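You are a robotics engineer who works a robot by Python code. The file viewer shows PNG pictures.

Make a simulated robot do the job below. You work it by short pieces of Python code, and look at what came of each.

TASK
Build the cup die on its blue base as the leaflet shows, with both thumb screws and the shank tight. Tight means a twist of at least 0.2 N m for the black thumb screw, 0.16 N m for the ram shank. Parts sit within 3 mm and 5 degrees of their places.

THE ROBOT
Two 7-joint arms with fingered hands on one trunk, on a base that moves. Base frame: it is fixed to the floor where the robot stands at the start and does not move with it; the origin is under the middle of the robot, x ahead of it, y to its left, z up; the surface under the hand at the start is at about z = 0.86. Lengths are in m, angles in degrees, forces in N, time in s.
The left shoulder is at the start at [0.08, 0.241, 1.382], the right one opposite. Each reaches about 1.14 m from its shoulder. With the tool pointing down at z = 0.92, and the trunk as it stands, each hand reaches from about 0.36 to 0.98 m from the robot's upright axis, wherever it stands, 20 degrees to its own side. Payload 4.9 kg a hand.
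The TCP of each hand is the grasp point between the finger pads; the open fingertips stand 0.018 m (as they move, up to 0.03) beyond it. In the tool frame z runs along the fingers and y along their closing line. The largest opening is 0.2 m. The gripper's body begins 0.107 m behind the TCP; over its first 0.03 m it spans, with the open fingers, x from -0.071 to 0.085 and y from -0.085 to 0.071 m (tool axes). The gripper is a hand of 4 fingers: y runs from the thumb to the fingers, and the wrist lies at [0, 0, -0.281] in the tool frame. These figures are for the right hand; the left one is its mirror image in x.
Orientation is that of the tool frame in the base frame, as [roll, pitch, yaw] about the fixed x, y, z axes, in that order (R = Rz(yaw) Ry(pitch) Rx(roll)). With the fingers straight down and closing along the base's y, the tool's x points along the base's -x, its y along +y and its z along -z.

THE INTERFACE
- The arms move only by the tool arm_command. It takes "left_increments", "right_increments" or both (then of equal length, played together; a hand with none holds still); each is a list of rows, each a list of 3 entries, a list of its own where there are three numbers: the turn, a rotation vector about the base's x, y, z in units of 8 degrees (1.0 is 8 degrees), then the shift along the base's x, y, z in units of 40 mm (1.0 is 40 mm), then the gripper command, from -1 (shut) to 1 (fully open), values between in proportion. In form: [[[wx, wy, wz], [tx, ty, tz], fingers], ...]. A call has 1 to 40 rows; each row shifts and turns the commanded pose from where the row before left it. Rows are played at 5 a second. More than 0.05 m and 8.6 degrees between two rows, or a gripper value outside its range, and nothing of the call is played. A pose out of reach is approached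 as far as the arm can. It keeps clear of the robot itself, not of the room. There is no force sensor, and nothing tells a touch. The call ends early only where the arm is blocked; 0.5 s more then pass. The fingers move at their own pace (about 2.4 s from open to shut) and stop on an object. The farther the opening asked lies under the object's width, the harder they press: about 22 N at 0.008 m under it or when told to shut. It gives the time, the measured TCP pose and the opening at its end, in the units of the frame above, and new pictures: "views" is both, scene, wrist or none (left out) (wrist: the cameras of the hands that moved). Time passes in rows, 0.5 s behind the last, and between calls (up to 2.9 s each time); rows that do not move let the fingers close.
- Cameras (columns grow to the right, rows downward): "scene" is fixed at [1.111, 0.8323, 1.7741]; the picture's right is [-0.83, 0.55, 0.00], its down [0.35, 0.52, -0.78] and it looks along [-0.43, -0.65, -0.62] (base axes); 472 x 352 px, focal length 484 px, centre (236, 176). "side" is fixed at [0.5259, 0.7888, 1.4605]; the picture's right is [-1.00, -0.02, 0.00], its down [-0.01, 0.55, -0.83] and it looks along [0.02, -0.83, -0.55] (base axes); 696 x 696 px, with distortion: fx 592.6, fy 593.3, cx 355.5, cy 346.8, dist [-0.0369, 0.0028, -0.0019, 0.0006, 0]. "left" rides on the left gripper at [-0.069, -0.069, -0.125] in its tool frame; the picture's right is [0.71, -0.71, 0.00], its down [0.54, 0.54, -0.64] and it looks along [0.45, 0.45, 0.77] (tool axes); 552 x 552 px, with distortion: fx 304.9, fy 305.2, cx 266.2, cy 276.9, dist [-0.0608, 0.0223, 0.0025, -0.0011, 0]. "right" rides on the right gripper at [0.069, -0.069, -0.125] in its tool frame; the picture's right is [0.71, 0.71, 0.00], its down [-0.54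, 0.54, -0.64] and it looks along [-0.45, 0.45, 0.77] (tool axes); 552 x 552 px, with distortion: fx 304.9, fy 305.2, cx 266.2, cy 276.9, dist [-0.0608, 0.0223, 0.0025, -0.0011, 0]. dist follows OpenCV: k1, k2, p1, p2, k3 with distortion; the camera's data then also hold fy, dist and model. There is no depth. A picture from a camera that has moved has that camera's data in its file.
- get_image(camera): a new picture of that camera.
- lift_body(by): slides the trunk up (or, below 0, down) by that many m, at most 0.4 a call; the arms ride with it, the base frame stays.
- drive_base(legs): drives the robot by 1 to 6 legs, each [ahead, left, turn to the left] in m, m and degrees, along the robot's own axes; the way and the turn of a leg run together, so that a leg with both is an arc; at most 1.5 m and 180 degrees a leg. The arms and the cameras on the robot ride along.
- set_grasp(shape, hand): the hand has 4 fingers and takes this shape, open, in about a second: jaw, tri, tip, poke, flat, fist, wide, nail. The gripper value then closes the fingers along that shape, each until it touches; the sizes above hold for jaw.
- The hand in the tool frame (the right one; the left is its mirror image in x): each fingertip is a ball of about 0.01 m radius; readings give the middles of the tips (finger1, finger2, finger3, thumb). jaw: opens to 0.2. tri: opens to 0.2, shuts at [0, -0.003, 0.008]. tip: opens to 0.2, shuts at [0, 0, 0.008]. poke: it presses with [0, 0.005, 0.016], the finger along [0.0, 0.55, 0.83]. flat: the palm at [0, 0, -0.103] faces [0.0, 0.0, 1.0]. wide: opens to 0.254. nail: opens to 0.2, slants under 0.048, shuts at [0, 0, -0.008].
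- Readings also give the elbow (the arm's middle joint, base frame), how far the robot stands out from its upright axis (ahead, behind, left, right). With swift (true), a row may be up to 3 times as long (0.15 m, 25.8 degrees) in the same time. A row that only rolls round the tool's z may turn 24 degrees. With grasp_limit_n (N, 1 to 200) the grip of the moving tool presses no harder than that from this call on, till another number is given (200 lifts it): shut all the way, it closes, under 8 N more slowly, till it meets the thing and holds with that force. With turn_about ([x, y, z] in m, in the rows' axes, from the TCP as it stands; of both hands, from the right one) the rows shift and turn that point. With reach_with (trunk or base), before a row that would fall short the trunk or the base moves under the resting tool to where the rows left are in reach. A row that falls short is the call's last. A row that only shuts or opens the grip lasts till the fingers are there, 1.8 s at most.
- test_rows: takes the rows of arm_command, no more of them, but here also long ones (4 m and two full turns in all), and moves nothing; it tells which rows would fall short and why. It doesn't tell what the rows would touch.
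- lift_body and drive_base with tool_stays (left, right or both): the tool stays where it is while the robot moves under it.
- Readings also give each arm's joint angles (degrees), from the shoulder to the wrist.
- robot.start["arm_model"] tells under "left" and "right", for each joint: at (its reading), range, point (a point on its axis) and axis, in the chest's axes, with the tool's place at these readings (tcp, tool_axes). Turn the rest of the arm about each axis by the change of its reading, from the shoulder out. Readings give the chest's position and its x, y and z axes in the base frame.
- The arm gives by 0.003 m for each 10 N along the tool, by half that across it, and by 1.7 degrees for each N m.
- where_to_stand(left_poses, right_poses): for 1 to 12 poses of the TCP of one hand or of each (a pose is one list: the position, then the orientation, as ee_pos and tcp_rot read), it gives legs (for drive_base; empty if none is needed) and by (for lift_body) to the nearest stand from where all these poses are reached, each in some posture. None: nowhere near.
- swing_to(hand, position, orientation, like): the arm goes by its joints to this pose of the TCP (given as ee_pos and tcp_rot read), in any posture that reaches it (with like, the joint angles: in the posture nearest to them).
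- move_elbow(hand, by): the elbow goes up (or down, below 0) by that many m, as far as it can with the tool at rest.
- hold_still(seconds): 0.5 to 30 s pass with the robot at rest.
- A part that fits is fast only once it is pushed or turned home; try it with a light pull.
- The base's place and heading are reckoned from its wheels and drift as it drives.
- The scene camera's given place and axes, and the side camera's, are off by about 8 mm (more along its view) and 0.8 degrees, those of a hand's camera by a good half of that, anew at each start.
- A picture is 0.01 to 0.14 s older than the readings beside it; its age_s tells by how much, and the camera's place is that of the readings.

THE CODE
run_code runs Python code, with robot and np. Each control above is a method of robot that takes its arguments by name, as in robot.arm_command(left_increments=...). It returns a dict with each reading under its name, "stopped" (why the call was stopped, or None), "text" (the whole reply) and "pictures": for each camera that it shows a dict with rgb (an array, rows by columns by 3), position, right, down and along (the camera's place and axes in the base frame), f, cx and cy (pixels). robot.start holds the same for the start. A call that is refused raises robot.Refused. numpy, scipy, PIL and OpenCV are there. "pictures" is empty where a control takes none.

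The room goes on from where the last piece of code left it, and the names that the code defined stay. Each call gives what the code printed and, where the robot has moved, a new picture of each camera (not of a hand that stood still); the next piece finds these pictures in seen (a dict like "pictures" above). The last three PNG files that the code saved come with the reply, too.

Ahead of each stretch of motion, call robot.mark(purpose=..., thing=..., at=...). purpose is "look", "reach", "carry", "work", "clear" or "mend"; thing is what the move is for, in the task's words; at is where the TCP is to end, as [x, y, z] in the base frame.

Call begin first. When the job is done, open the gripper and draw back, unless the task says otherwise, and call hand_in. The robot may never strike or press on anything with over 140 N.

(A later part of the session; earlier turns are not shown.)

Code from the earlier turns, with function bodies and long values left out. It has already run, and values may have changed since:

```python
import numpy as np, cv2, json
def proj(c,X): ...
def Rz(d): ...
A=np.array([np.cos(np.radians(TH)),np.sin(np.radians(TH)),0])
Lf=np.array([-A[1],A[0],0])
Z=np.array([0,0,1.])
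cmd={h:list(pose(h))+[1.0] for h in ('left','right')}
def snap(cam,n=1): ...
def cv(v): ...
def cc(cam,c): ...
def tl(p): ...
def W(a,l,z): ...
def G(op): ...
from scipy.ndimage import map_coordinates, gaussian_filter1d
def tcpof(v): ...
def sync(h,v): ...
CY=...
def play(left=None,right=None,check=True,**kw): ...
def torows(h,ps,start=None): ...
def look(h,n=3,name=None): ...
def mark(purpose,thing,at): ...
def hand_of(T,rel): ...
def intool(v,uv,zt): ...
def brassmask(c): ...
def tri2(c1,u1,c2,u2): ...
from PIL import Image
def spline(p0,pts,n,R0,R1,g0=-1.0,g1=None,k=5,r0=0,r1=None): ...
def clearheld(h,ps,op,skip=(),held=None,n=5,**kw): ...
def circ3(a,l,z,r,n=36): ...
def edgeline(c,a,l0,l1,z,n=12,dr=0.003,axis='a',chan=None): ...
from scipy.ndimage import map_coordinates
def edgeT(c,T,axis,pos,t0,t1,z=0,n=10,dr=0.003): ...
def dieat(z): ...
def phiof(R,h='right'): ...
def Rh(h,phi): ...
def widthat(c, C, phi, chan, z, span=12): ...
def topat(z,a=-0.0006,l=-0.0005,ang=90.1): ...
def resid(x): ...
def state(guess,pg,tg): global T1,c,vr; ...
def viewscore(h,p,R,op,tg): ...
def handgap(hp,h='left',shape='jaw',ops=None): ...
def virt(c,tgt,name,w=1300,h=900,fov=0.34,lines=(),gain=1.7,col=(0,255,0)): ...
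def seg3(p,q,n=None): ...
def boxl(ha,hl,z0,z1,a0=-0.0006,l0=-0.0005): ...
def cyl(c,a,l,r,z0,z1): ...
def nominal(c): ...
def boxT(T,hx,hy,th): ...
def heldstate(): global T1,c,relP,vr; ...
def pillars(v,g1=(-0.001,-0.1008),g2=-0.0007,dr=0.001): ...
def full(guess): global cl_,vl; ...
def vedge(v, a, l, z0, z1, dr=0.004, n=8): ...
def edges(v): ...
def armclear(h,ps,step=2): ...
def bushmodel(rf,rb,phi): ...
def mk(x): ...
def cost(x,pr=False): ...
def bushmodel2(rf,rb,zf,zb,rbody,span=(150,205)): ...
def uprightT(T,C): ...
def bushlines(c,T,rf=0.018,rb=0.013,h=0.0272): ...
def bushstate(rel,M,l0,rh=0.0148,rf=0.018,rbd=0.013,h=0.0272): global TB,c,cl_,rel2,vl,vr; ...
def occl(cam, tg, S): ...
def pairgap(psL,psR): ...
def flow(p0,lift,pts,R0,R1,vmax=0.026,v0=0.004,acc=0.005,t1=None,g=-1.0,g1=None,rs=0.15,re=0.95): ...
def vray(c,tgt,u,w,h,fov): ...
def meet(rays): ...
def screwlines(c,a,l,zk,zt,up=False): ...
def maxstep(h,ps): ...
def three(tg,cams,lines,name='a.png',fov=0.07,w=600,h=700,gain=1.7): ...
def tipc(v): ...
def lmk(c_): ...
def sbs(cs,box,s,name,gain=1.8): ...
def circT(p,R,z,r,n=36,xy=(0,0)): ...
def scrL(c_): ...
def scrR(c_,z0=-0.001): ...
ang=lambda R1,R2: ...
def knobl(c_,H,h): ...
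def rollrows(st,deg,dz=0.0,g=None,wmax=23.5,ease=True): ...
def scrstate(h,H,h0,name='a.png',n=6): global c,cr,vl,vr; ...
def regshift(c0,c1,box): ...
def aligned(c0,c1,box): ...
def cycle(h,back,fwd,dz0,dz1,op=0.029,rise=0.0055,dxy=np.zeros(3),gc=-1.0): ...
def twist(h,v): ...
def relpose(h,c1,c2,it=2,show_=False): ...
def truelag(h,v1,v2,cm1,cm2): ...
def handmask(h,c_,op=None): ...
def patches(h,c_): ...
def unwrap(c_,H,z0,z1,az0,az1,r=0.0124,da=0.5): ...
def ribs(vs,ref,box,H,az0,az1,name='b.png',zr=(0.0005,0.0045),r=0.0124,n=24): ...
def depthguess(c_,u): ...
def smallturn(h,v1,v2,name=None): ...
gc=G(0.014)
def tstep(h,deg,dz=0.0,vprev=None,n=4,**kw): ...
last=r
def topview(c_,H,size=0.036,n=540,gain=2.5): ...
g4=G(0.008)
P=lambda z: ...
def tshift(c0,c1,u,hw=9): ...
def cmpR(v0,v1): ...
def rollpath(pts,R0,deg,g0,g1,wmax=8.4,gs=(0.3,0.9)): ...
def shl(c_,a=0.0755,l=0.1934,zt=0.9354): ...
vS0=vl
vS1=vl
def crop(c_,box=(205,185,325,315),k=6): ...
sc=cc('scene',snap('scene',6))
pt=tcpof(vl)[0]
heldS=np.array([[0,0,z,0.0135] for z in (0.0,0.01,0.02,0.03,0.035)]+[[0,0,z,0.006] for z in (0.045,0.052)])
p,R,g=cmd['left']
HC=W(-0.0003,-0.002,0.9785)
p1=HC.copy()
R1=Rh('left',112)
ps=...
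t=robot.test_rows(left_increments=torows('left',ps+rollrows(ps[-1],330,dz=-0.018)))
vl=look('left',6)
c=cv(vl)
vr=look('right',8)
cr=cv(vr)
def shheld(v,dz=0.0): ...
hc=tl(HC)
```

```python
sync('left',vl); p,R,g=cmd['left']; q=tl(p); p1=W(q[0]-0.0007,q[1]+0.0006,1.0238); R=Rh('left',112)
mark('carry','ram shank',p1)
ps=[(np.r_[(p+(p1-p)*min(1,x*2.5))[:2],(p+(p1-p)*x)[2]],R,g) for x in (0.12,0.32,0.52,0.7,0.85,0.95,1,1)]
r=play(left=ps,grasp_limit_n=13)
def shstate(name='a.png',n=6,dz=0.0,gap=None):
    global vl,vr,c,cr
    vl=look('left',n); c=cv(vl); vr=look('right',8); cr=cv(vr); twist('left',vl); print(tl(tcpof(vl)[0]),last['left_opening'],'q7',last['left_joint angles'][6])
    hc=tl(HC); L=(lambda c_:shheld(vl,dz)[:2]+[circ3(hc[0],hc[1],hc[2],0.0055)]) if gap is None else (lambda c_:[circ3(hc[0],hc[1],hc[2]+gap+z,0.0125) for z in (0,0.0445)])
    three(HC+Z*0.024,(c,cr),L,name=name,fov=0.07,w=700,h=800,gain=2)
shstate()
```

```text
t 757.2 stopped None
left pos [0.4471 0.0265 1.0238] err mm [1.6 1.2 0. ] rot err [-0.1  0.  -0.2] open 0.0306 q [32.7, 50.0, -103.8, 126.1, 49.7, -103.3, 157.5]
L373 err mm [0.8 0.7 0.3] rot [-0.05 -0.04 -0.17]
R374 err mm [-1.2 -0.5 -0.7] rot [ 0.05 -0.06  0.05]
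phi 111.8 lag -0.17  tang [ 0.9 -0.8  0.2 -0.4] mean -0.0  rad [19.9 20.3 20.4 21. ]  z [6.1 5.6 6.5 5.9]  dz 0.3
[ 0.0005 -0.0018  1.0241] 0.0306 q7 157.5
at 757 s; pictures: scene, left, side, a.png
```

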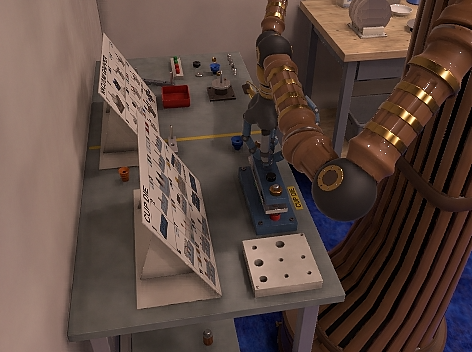

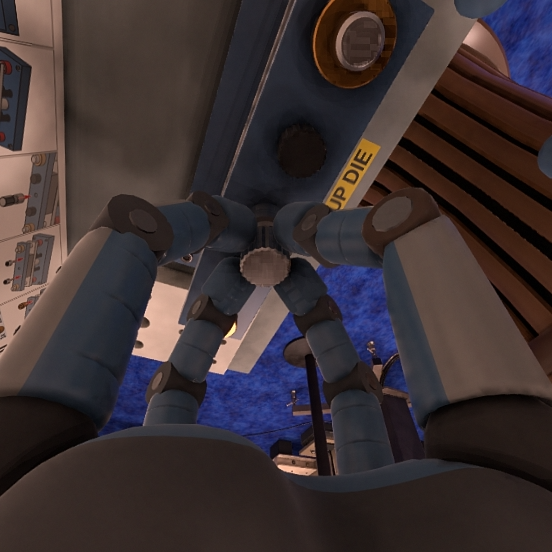

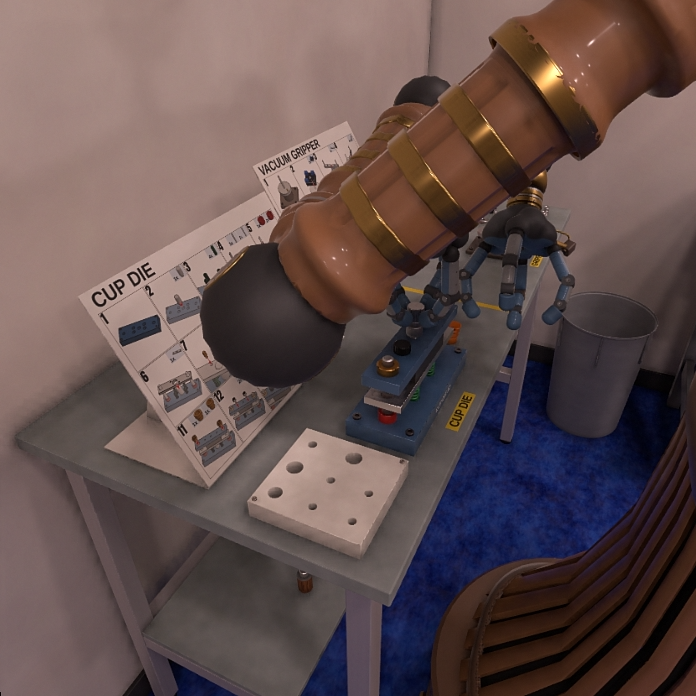

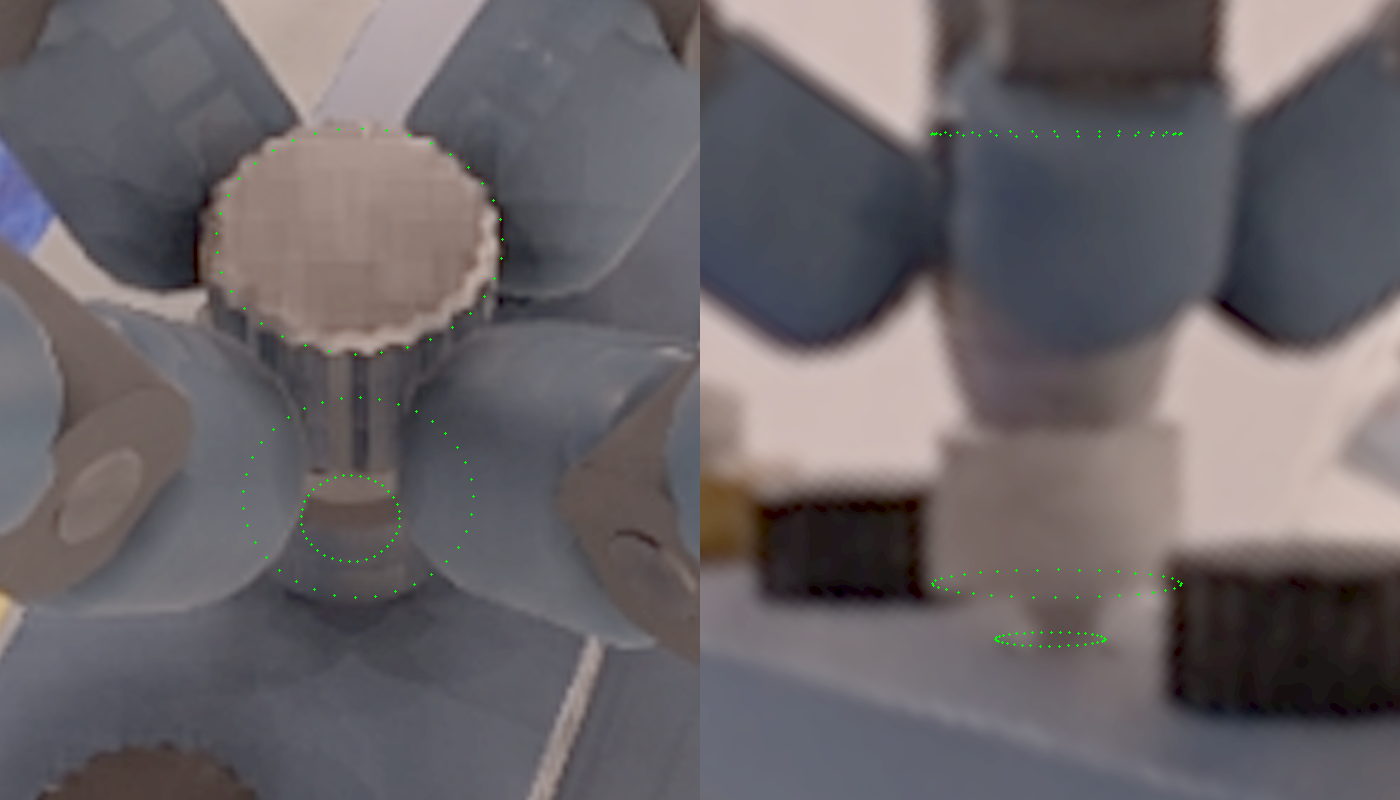

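```python
p,R,g=cmd['left']; p1=p-Z*0.0025-A*0.0005
mark('work','ram shank',p1)
r=play(left=[(p*0.5+p1*0.5,R,g),(p1,R,g),(p1,R,g)],grasp_limit_n=13)
shstate()
```

```text
t 757.9 stopped None
left pos [0.447  0.0265 1.0236] err mm [1.9 1.  2.3] rot err [-0.2 -0.1 -0.2] open 0.0306 q [32.8, 50.0, -103.9, 126.1, 49.6, -103.3, 157.5]
L375 err mm [1.3 0.6 2.6] rot [-0.11 -0.09 -0.17]
R376 err mm [-1.2 -0.4 -0.8] rot [ 0.05 -0.06  0.05]
phi 111.8 lag -0.17  tang [ 0.9 -0.8  0.2 -0.4] mean -0.0  rad [19.9 20.3 20.4 21. ]  z [6.1 5.6 6.5 5.9]  dz 2.6
[ 0.0004 -0.0019  1.0239] 0.0306 q7 157.5
at 758 s; pictures: scene, side, a.png
```

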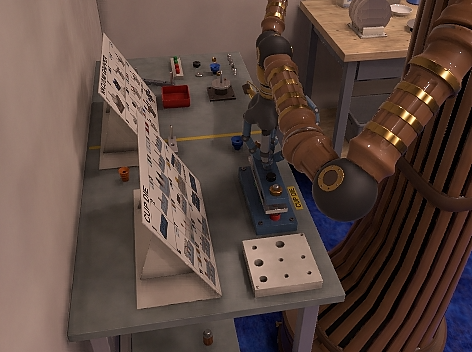

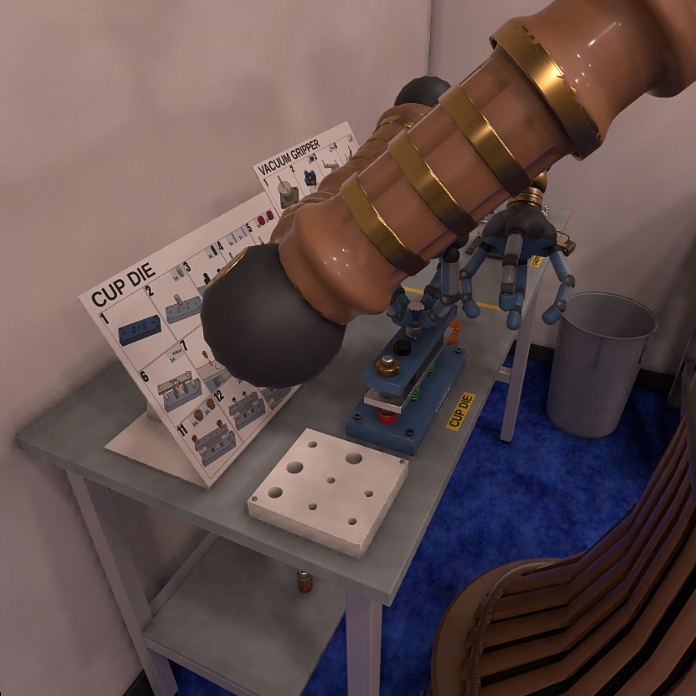

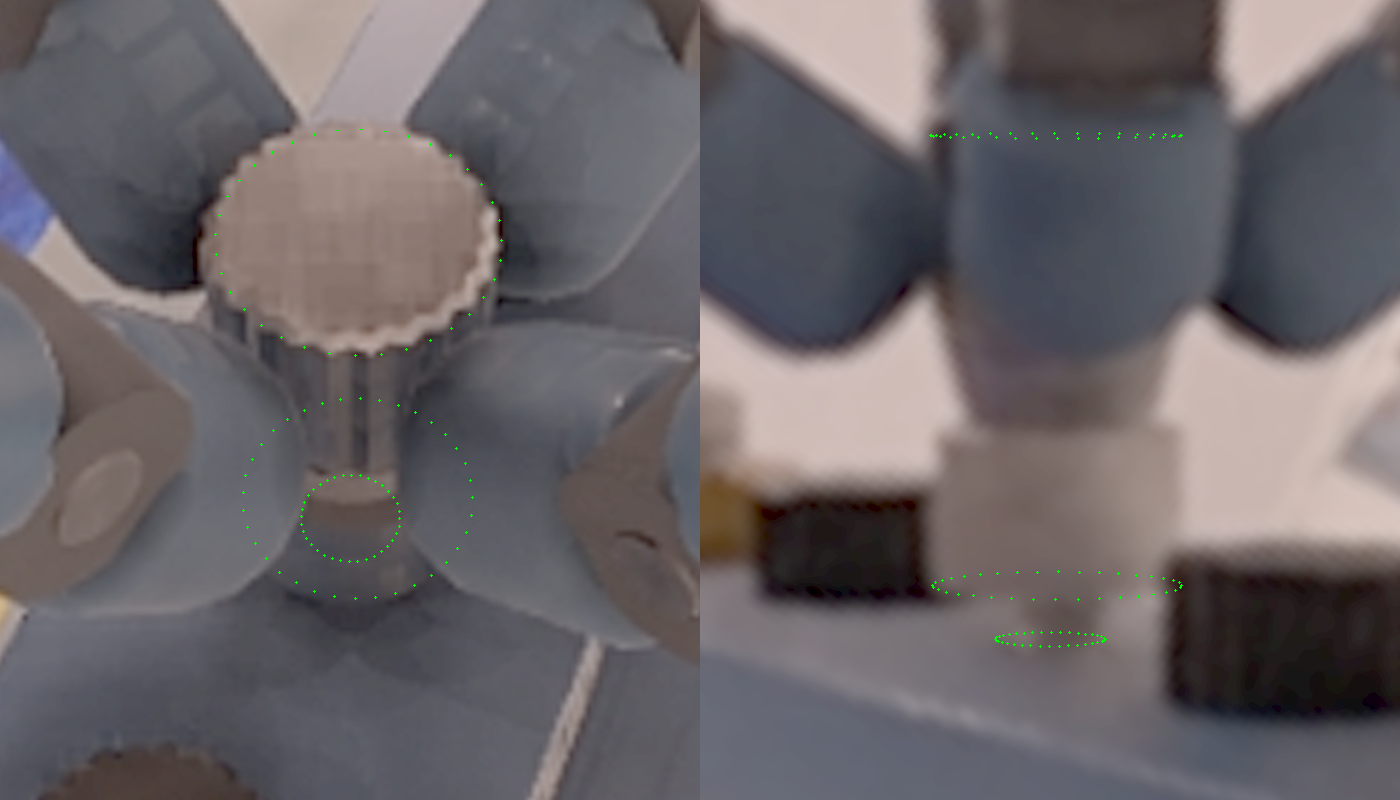

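```python
ps=rollrows(cmd['left'],355,dz=-0.0005)
ps=[(q+(-A*0.0004)*min(1,(i+1)/4),R_,g_) for i,(q,R_,g_) in enumerate(ps)]
r=play(left=ps+[ps[-1]],grasp_limit_n=13)
shstate(gap=0.004)
```

```text
t 762.2 stopped None
left pos [0.4477 0.0263 1.0227] err mm [3.  0.6 1.9] rot err [ 0.2 -0.1 -0.3] open 0.0305 q [2.3, 103.5, -136.9, 125.9, 71.1, -44.8, -165.6]
L377 err mm [2.1 1.6 1.8] rot [ 0.23 -0.03 -0.32]
R378 err mm [-1.1 -0.3 -0.7] rot [ 0.05 -0.05  0.05]
phi 116.7 lag -0.32  tang [ 0.9  0.8  0.2 -0.4] mean 0.4  rad [19.1 18.5 20.4 21. ]  z [5.4 7.  6.5 5.9]  dz 1.8
[ 0.0009 -0.0009  1.0226] 0.0305 q7 -165.6
at 762 s; pictures: scene, left, side, a.png
```

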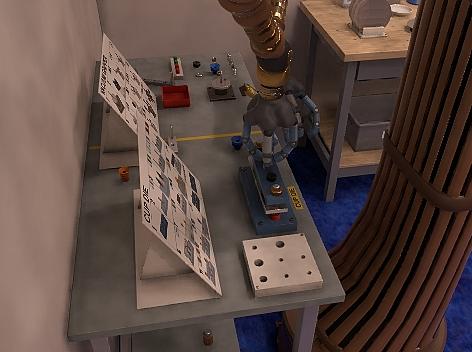

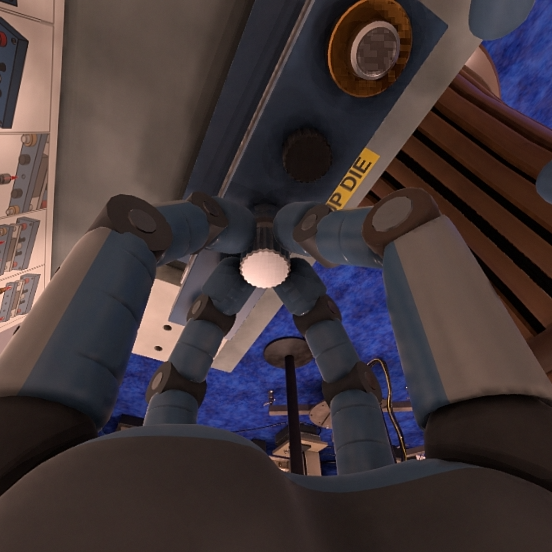

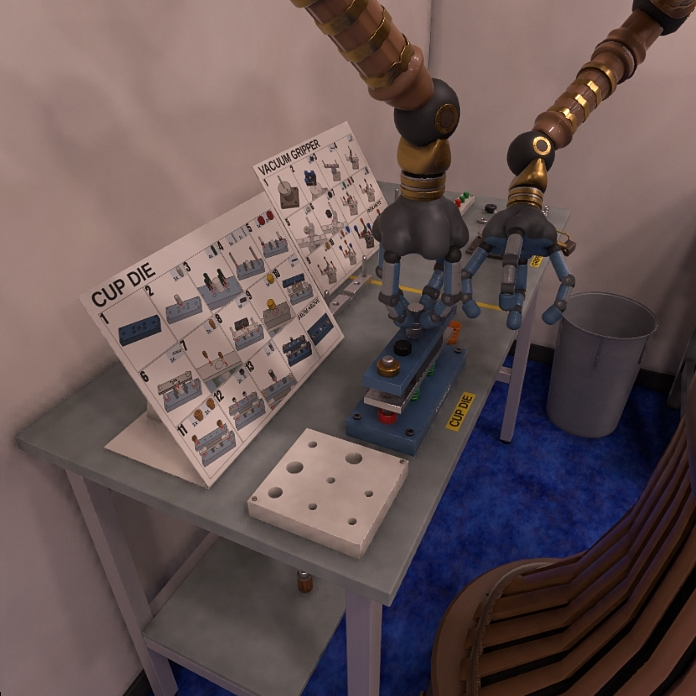

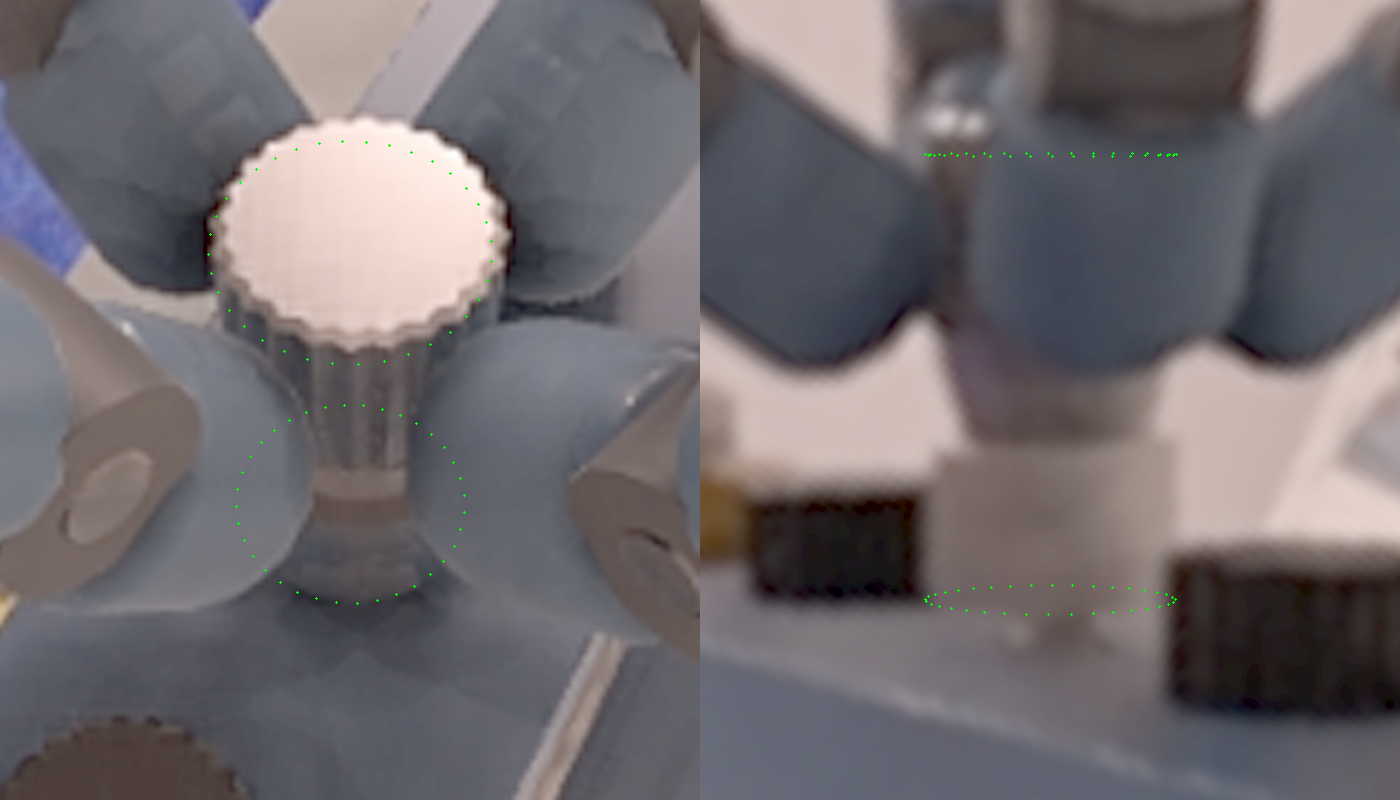

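```python
cS=[cr]
a1,a2=cycle('left',350,350,0.0006,-0.0013,op=0.038,rise=0.0015,dxy=A*0.001+Lf*0.0007,gc=gc)
print(maxstep('left',a1),len(a1),len(a2),handgap(a1+a2),clearheld('left',a1,0.038))
r=play(left=a1+a2+[a2[-1]],grasp_limit_n=13)
shstate(gap=0.0027); cS.append(cr)
```

```text
(np.float64(1.0), np.float64(23.3)) 23 17 66.8 [(13.2, 'kL'), (13.4, 'kR'), (23.5, 'topp'), (43.6, 'die'), (45.9, 'B1s')]
t 772.6 stopped None
left pos [0.4478 0.0259 1.0205] err mm [ 1.9 -0.   0.4] rot err [ 0.2  0.1 -0.1] open 0.0271 q [1.4, 103.9, -138.2, 125.7, 70.5, -43.4, -164.4]
L379 err mm [1.4 1.  0.2] rot [ 0.16  0.05 -0.05]
R380 err mm [-1.3 -0.5 -0.7] rot [ 0.05 -0.06  0.05]
phi 116.9 lag -0.05  tang [ 0.9 -0.   0.2 -0.2] mean 0.2  rad [19.1 19.4 20.4 21.1]  z [5.4 5.2 6.5 7. ]  dz 0.2
[ 0.0011 -0.0008  1.0203] 0.0271 q7 -164.4
at 773 s; pictures: scene, left, side, a.png
```

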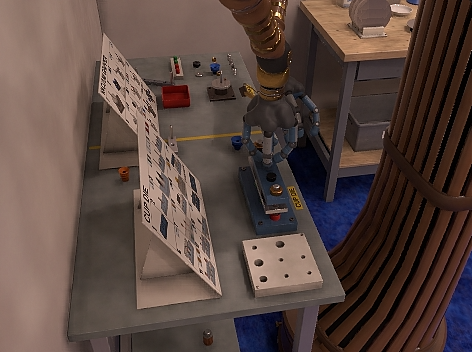

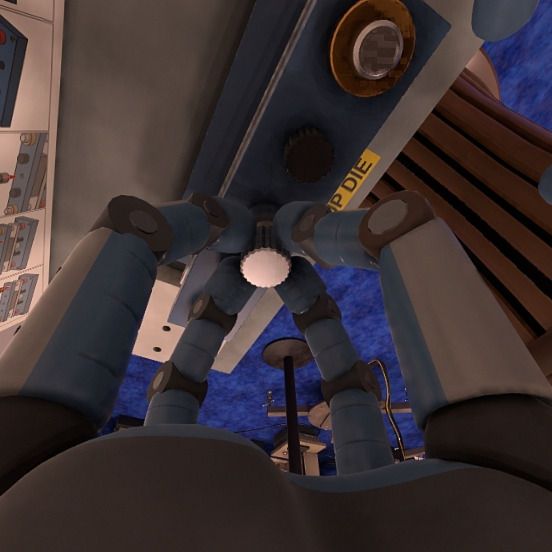

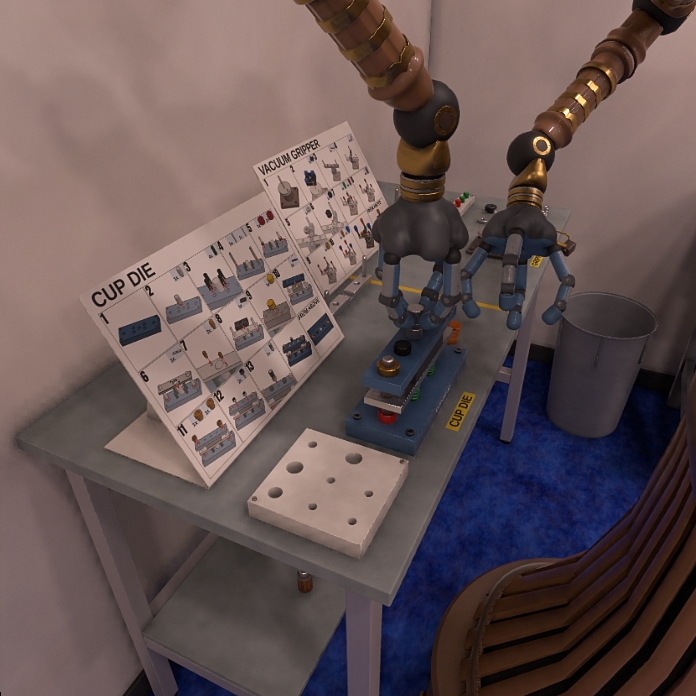

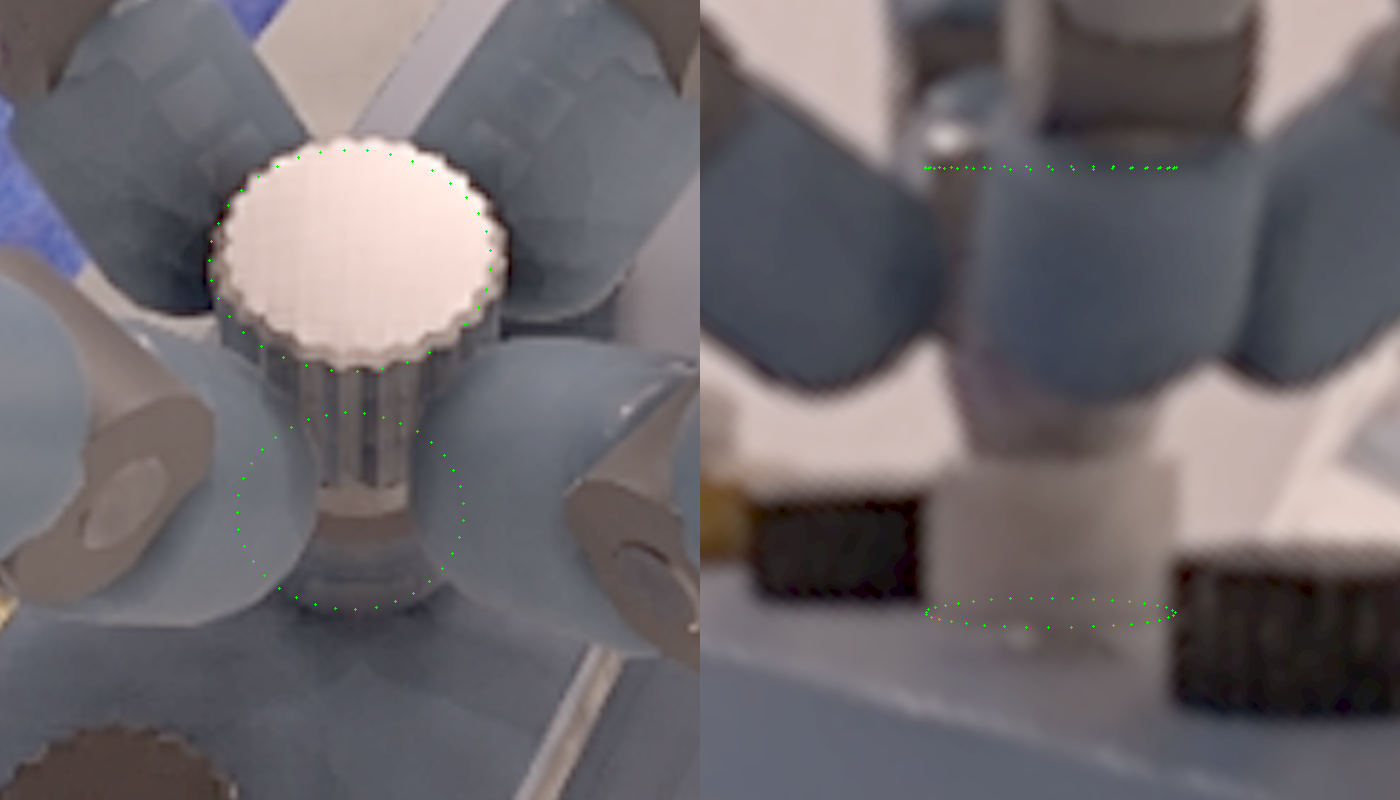

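```python
a1,a2=cycle('left',350,350,0.0,-0.0013,op=0.036,rise=0.0015,dxy=A*0.0005+Lf*0.0003,gc=gc)
r=play(left=a1+a2+[a2[-1]],grasp_limit_n=13)
shstate(gap=0.0013); cS.append(cr)
def collartop(c_,zs=np.arange(0.010,0.026,0.0001)):
    d=HC-c_['position']; d[2]=0; d/=np.linalg.norm(d); rr=np.cross(d,Z); out=[]
    img=c_['rgb'].astype(float).mean(2)
    for s in (-0.0112,0.0112):
        uv=proj(c_,HC+rr*s+Z*zs[:,None]); v=map_coordinates(img,[uv[:,1],uv[:,0]],order=3); gr=gaussian_filter1d(v,3,order=1); out.append(round(zs[gr.argmax()]*1000,1))
    return out
print([collartop(c_) for c_ in [cv('R376')]+cS])
```

```text
t 782.8 stopped None
left pos [0.4479 0.0256 1.0166] err mm [ 1.4 -0.4 -2.2] rot err [ 0.2  0.2 -0.1] open 0.0198 q [1.5, 103.9, -138.1, 125.7, 70.8, -43.3, -164.7]
L381 err mm [ 0.9 -0.2 -2. ] rot [ 0.14  0.21 -0.09]
R382 err mm [-1.3  0.3 -0.7] rot [ 0.01 -0.05  0.08]
phi 116.9 lag -0.09  tang [ 1.1 -1.7 -0.6 -0.2] mean -0.3  rad [18.9 19.2 19.6 20.4]  z [8.5 7.3 8.3 7.9]  dz -2.0
[ 0.0011 -0.0017  1.0168] 0.0198 q7 -164.7
[[np.float64(20.8), np.float64(21.7)], [np.float64(19.0), np.float64(20.3)], [np.float64(17.2), np.float64(18.1)], [np.float64(16.8), np.float64(17.1)]]
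at 783 s; pictures: scene, left, side, a.png
```

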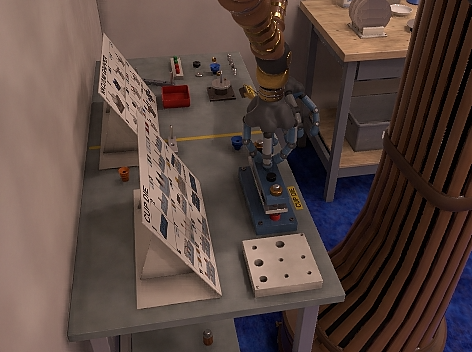

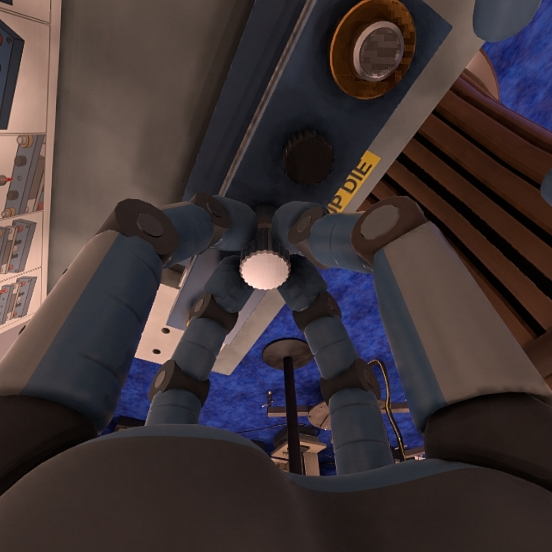

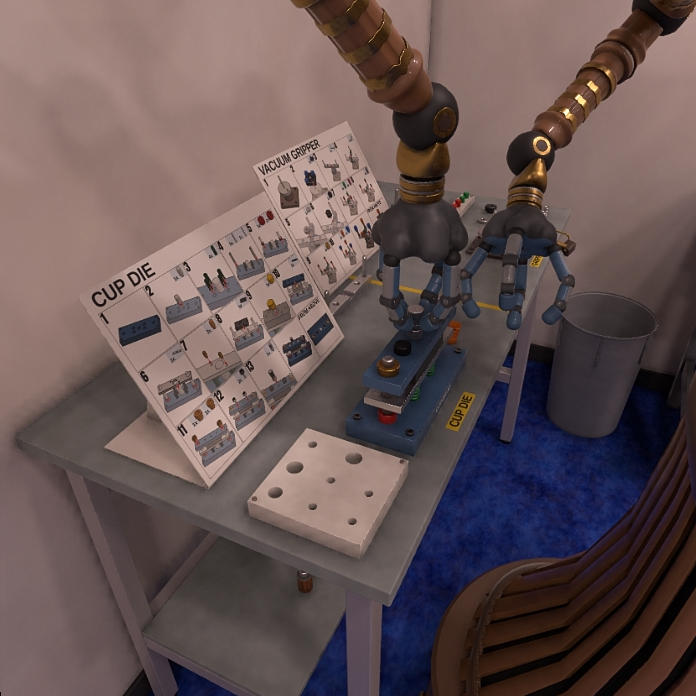

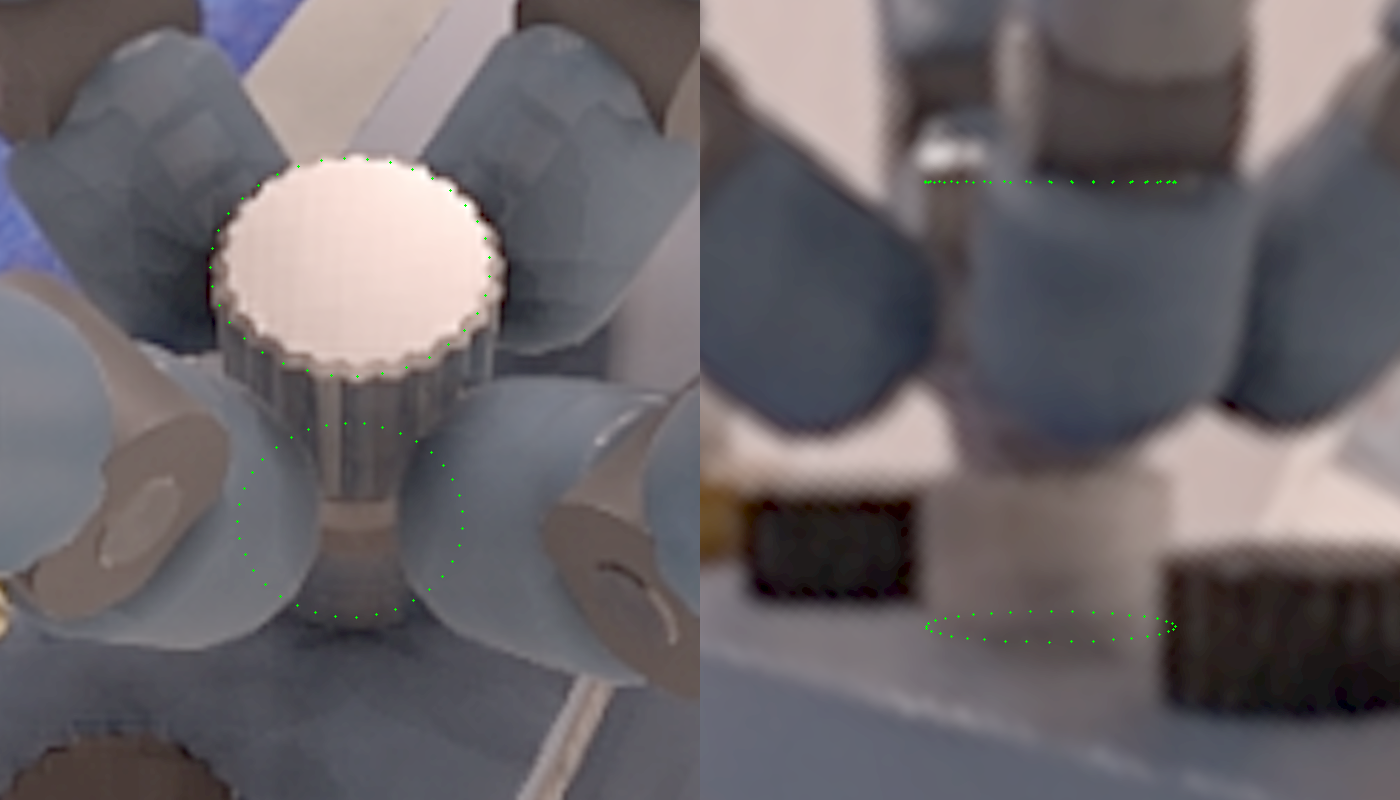

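```python
a1,a2=cycle('left',350,350,0.0012,-0.0012,op=0.036,rise=0.002,gc=gc)
r=play(left=a1+a2+[a2[-1]],grasp_limit_n=13)
shstate(gap=0.0); cS.append(cr)
print([collartop(c_) for c_ in cS])
```

```text
t 792.9 stopped None
left pos [0.4469 0.0268 1.0166] err mm [ 0.4  0.8 -2.2] rot err [ 0.1  0.1 -0.1] open 0.0272 q [1.9, 103.7, -137.6, 125.7, 70.7, -43.9, -165.0]
L383 err mm [ 0.1  0.4 -2.2] rot [ 0.1   0.14 -0.08]
R384 err mm [-1.3  0.5 -0.8] rot [ 0.   -0.05  0.07]
phi 116.9 lag -0.08  tang [ 1.4 -0.  -1.5 -0.3] mean -0.1  rad [19.8 18.6 20.6 20.4]  z [5.4 6.5 6.2 7.5]  dz -2.2
[ 0.0004 -0.0011  1.0166] 0.0272 q7 -165.0
[[np.float64(19.0), np.float64(20.3)], [np.float64(17.2), np.float64(18.1)], [np.float64(16.8), np.float64(17.1)], [np.float64(14.9), np.float64(15.9)]]
at 793 s; pictures: scene, left, side, a.png
```

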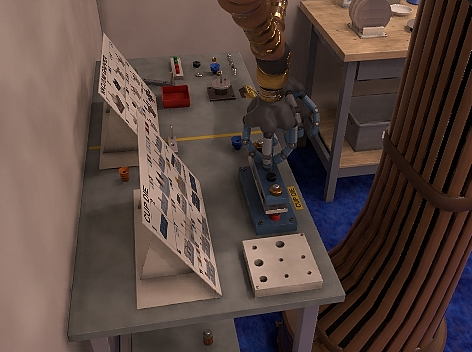

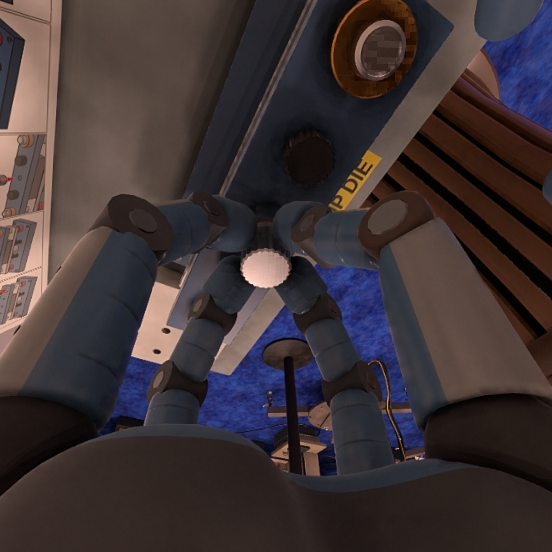

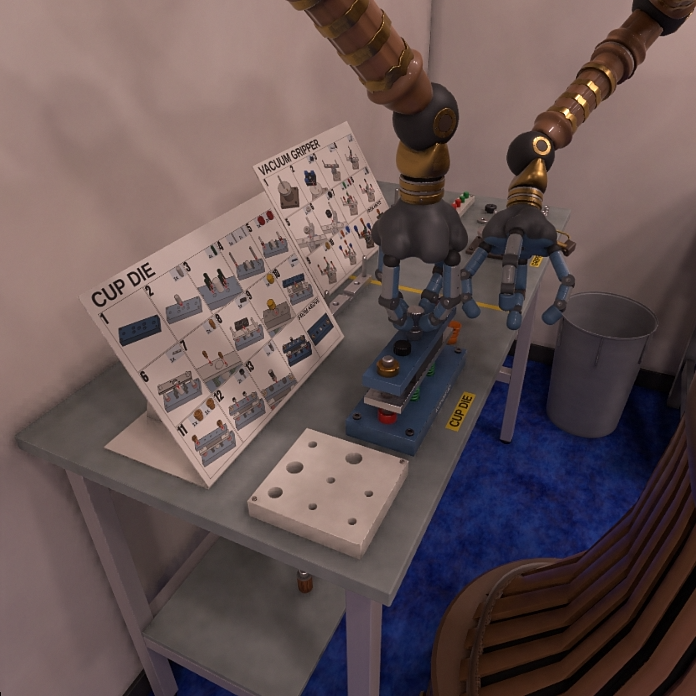

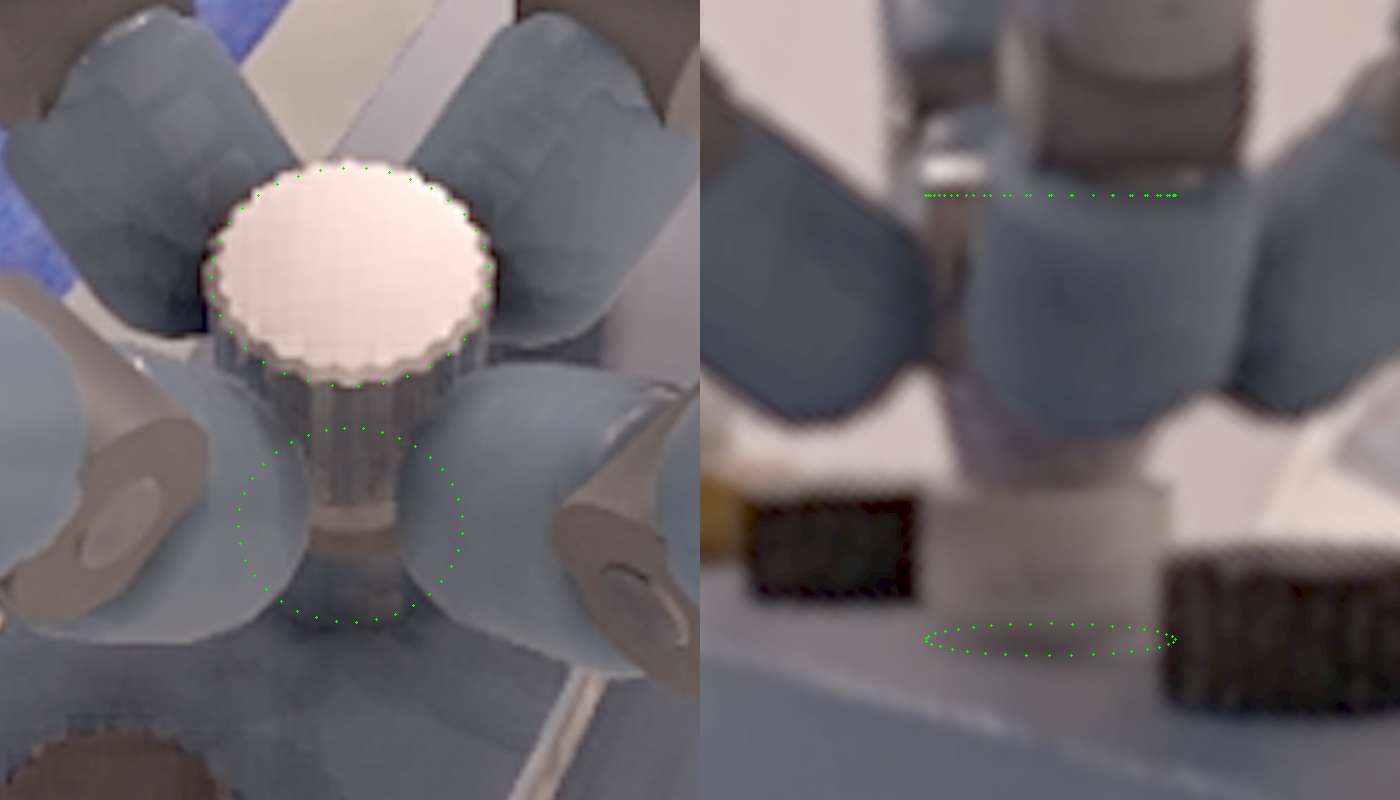

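```python
sync('left',vl); p,R,g=cmd['left']; q=tl(p); HC=W(0.0002,-0.0015,0.9785); p1=W(0.0002,-0.0015,1.049)
mark('work','ram shank',p1)
go=G(0.036); ps=[(p,R,go)]
for x,a in ((0.15,3),(0.42,10),(0.72,18),(0.93,26),(1,34)): ps.append((p+(p1-p)*x,R@Rz(-a),go))
rr=rollrows(ps[-1],-216); n=len(rr)
ps+=[(a,b,go+(g4-go)*min(1,(i+1)/(n*0.6))) for i,(a,b,_) in enumerate(rr)]
print(len(ps),maxstep('left',ps))
r=play(left=ps+[ps[-1]],grasp_limit_n=13)
vl=look('left',6); c=cv(vl); vr=look('right',8); cr=cv(vr); twist('left',vl); print(tl(tcpof(vl)[0]),last['left_opening'],'q7',last['left_joint angles'][6]); cS.append(cr)
def shL(c_): hc=tl(HC); return [circ3(hc[0],hc[1],hc[2]+z,0.0125) for z in (0,0.046)]
three(HC+Z*0.03,(c,cr),shL,fov=0.07,w=700,h=800,gain=2)
```

```text
18 (np.float64(9.7), np.float64(21.5))
t 797.5 stopped None
left pos [0.448  0.0269 1.05  ] err mm [1.5 0.9 1. ] rot err [-0.2  0.4  0.1] open 0.0082 q [25.2, 72.0, -110.2, 127.9, 63.6, -85.6, 65.9]
L385 err mm [0.7 0.7 1.3] rot [-0.18  0.36  0.02]
R386 err mm [-1.2  0.9 -0.6] rot [ 0.01 -0.05  0.08]
phi 6.9 lag 0.02  tang [0.2 0.5 0.7 0.5] mean 0.5  rad [13.4 13.8 14.3 14.1]  z [7.8 9.1 7.4 7.3]  dz 1.3
[ 0.0009 -0.0008  1.0503] 0.0082 q7 65.9
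at 798 s; pictures: scene, left, side, a.png
```

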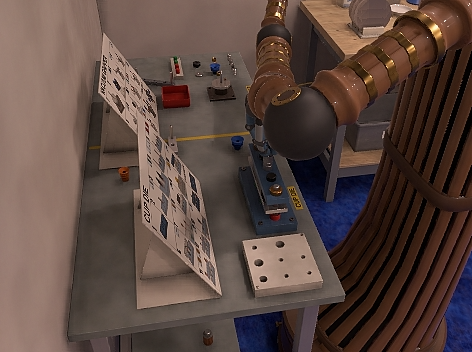

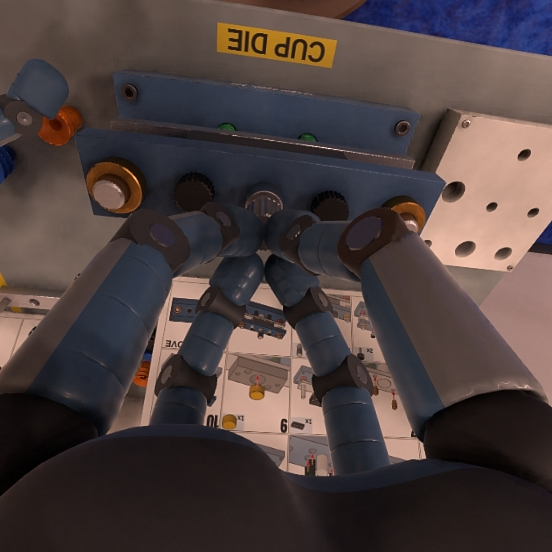

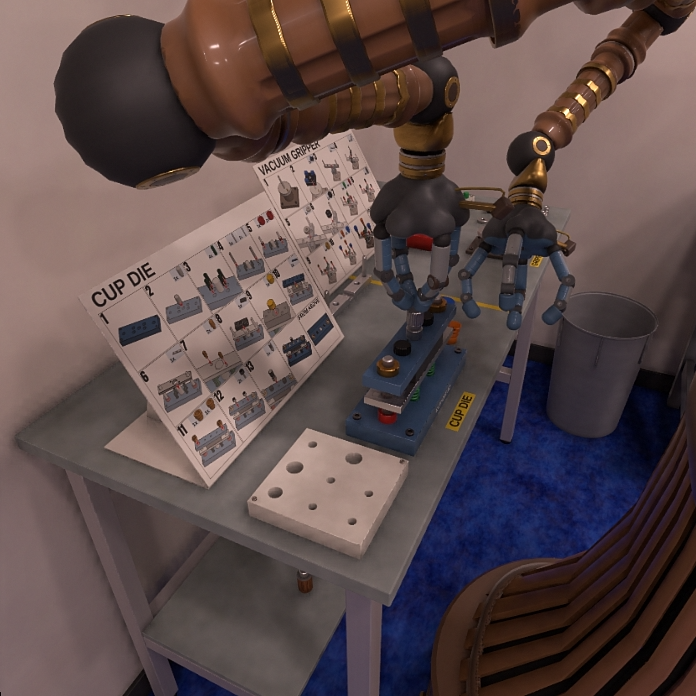

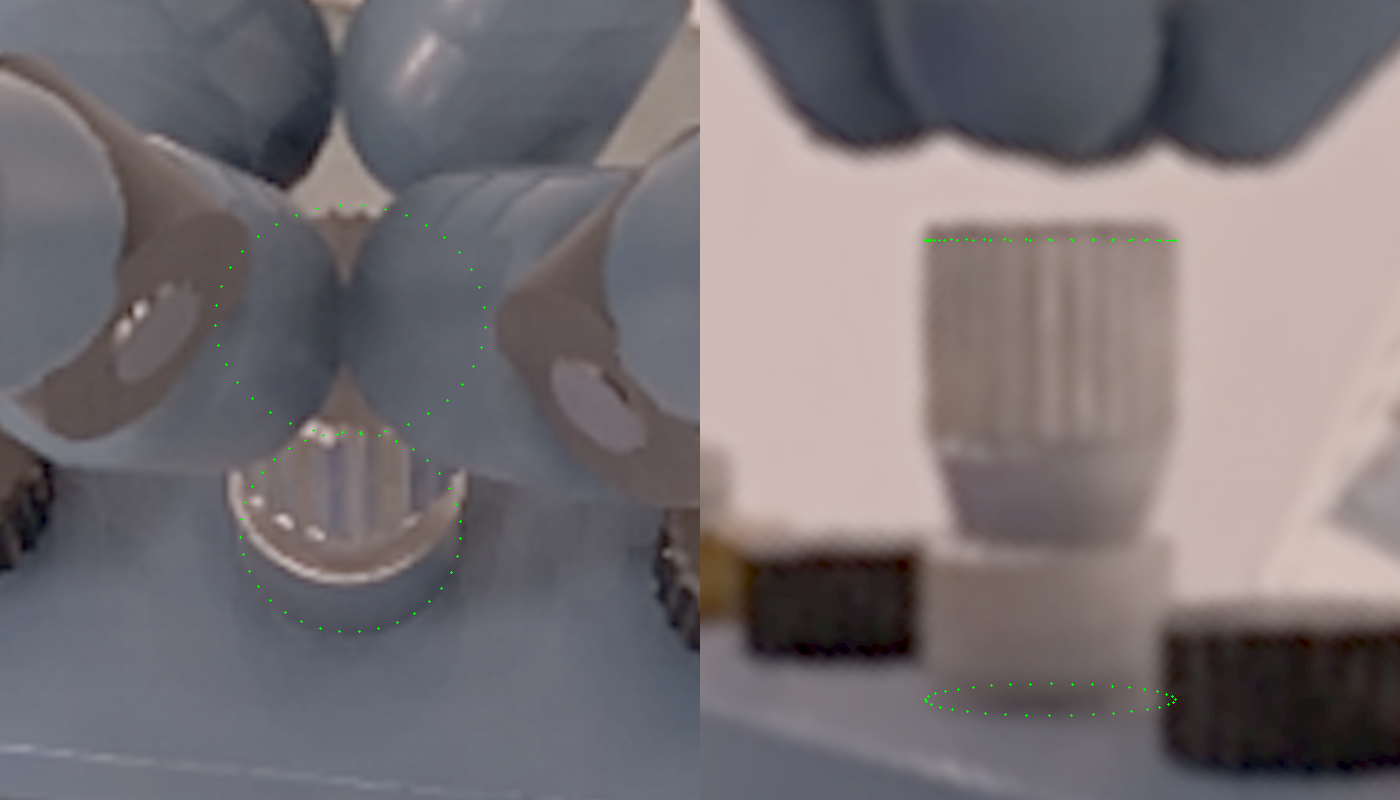

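```python
sync('left',vl); p,R,g=cmd['left']; P=lambda z:W(0.0003,-0.0013,z)
mark('work','ram shank',P(1.042))
ps=[(P(z),R,g) for z in (1.047,1.043,1.039,1.035,1.031,1.0295)]
ps+=rollrows(ps[-1],110,wmax=12)
r=play(left=ps+[ps[-1]]*2,grasp_limit_n=200)
def shlook():
    global vl,vr,c,cr
    vl=look('left',6); c=cv(vl); vr=look('right',8); cr=cv(vr); twist('left',vl); print(tl(tcpof(vl)[0]),last['left_opening'],'q7',last['left_joint angles'][6]); cS.append(cr)
    three(HC+Z*0.03,(c,cr),shL,fov=0.07,w=700,h=800,gain=2); print([collartop(c_) for c_ in cS[-3:]])
shlook()
```

```text
t 801.6 stopped None
left pos [0.4475 0.0251 1.041 ] err mm [ 0.9 -1.  11.5] rot err [-0.5 -0.1  0.4] open 0.0086 q [16.3, 89.5, -121.8, 127.2, 68.8, -64.8, -34.9]
L387 err mm [ 0.8 -0.8 11.8] rot [-0.49 -0.12  0.39]
R388 err mm [-1.5  0.8 -0.4] rot [ 0.   -0.06  0.07]
phi -102.7 lag 0.39  tang [ 5.1 -1.9  2.4  0.9] mean 1.6  rad [17.2 14.9 13.1 12.4]  z [10.   8.3  7.8  7.2]  dz 11.8
[ 0.0011 -0.0021  1.0413] 0.0086 q7 -34.9
[[np.float64(14.7), np.float64(15.9)], [np.float64(14.4), np.float64(16.4)], [np.float64(17.1), np.float64(16.1)]]
at 802 s; pictures: scene, left, side, a.png
```

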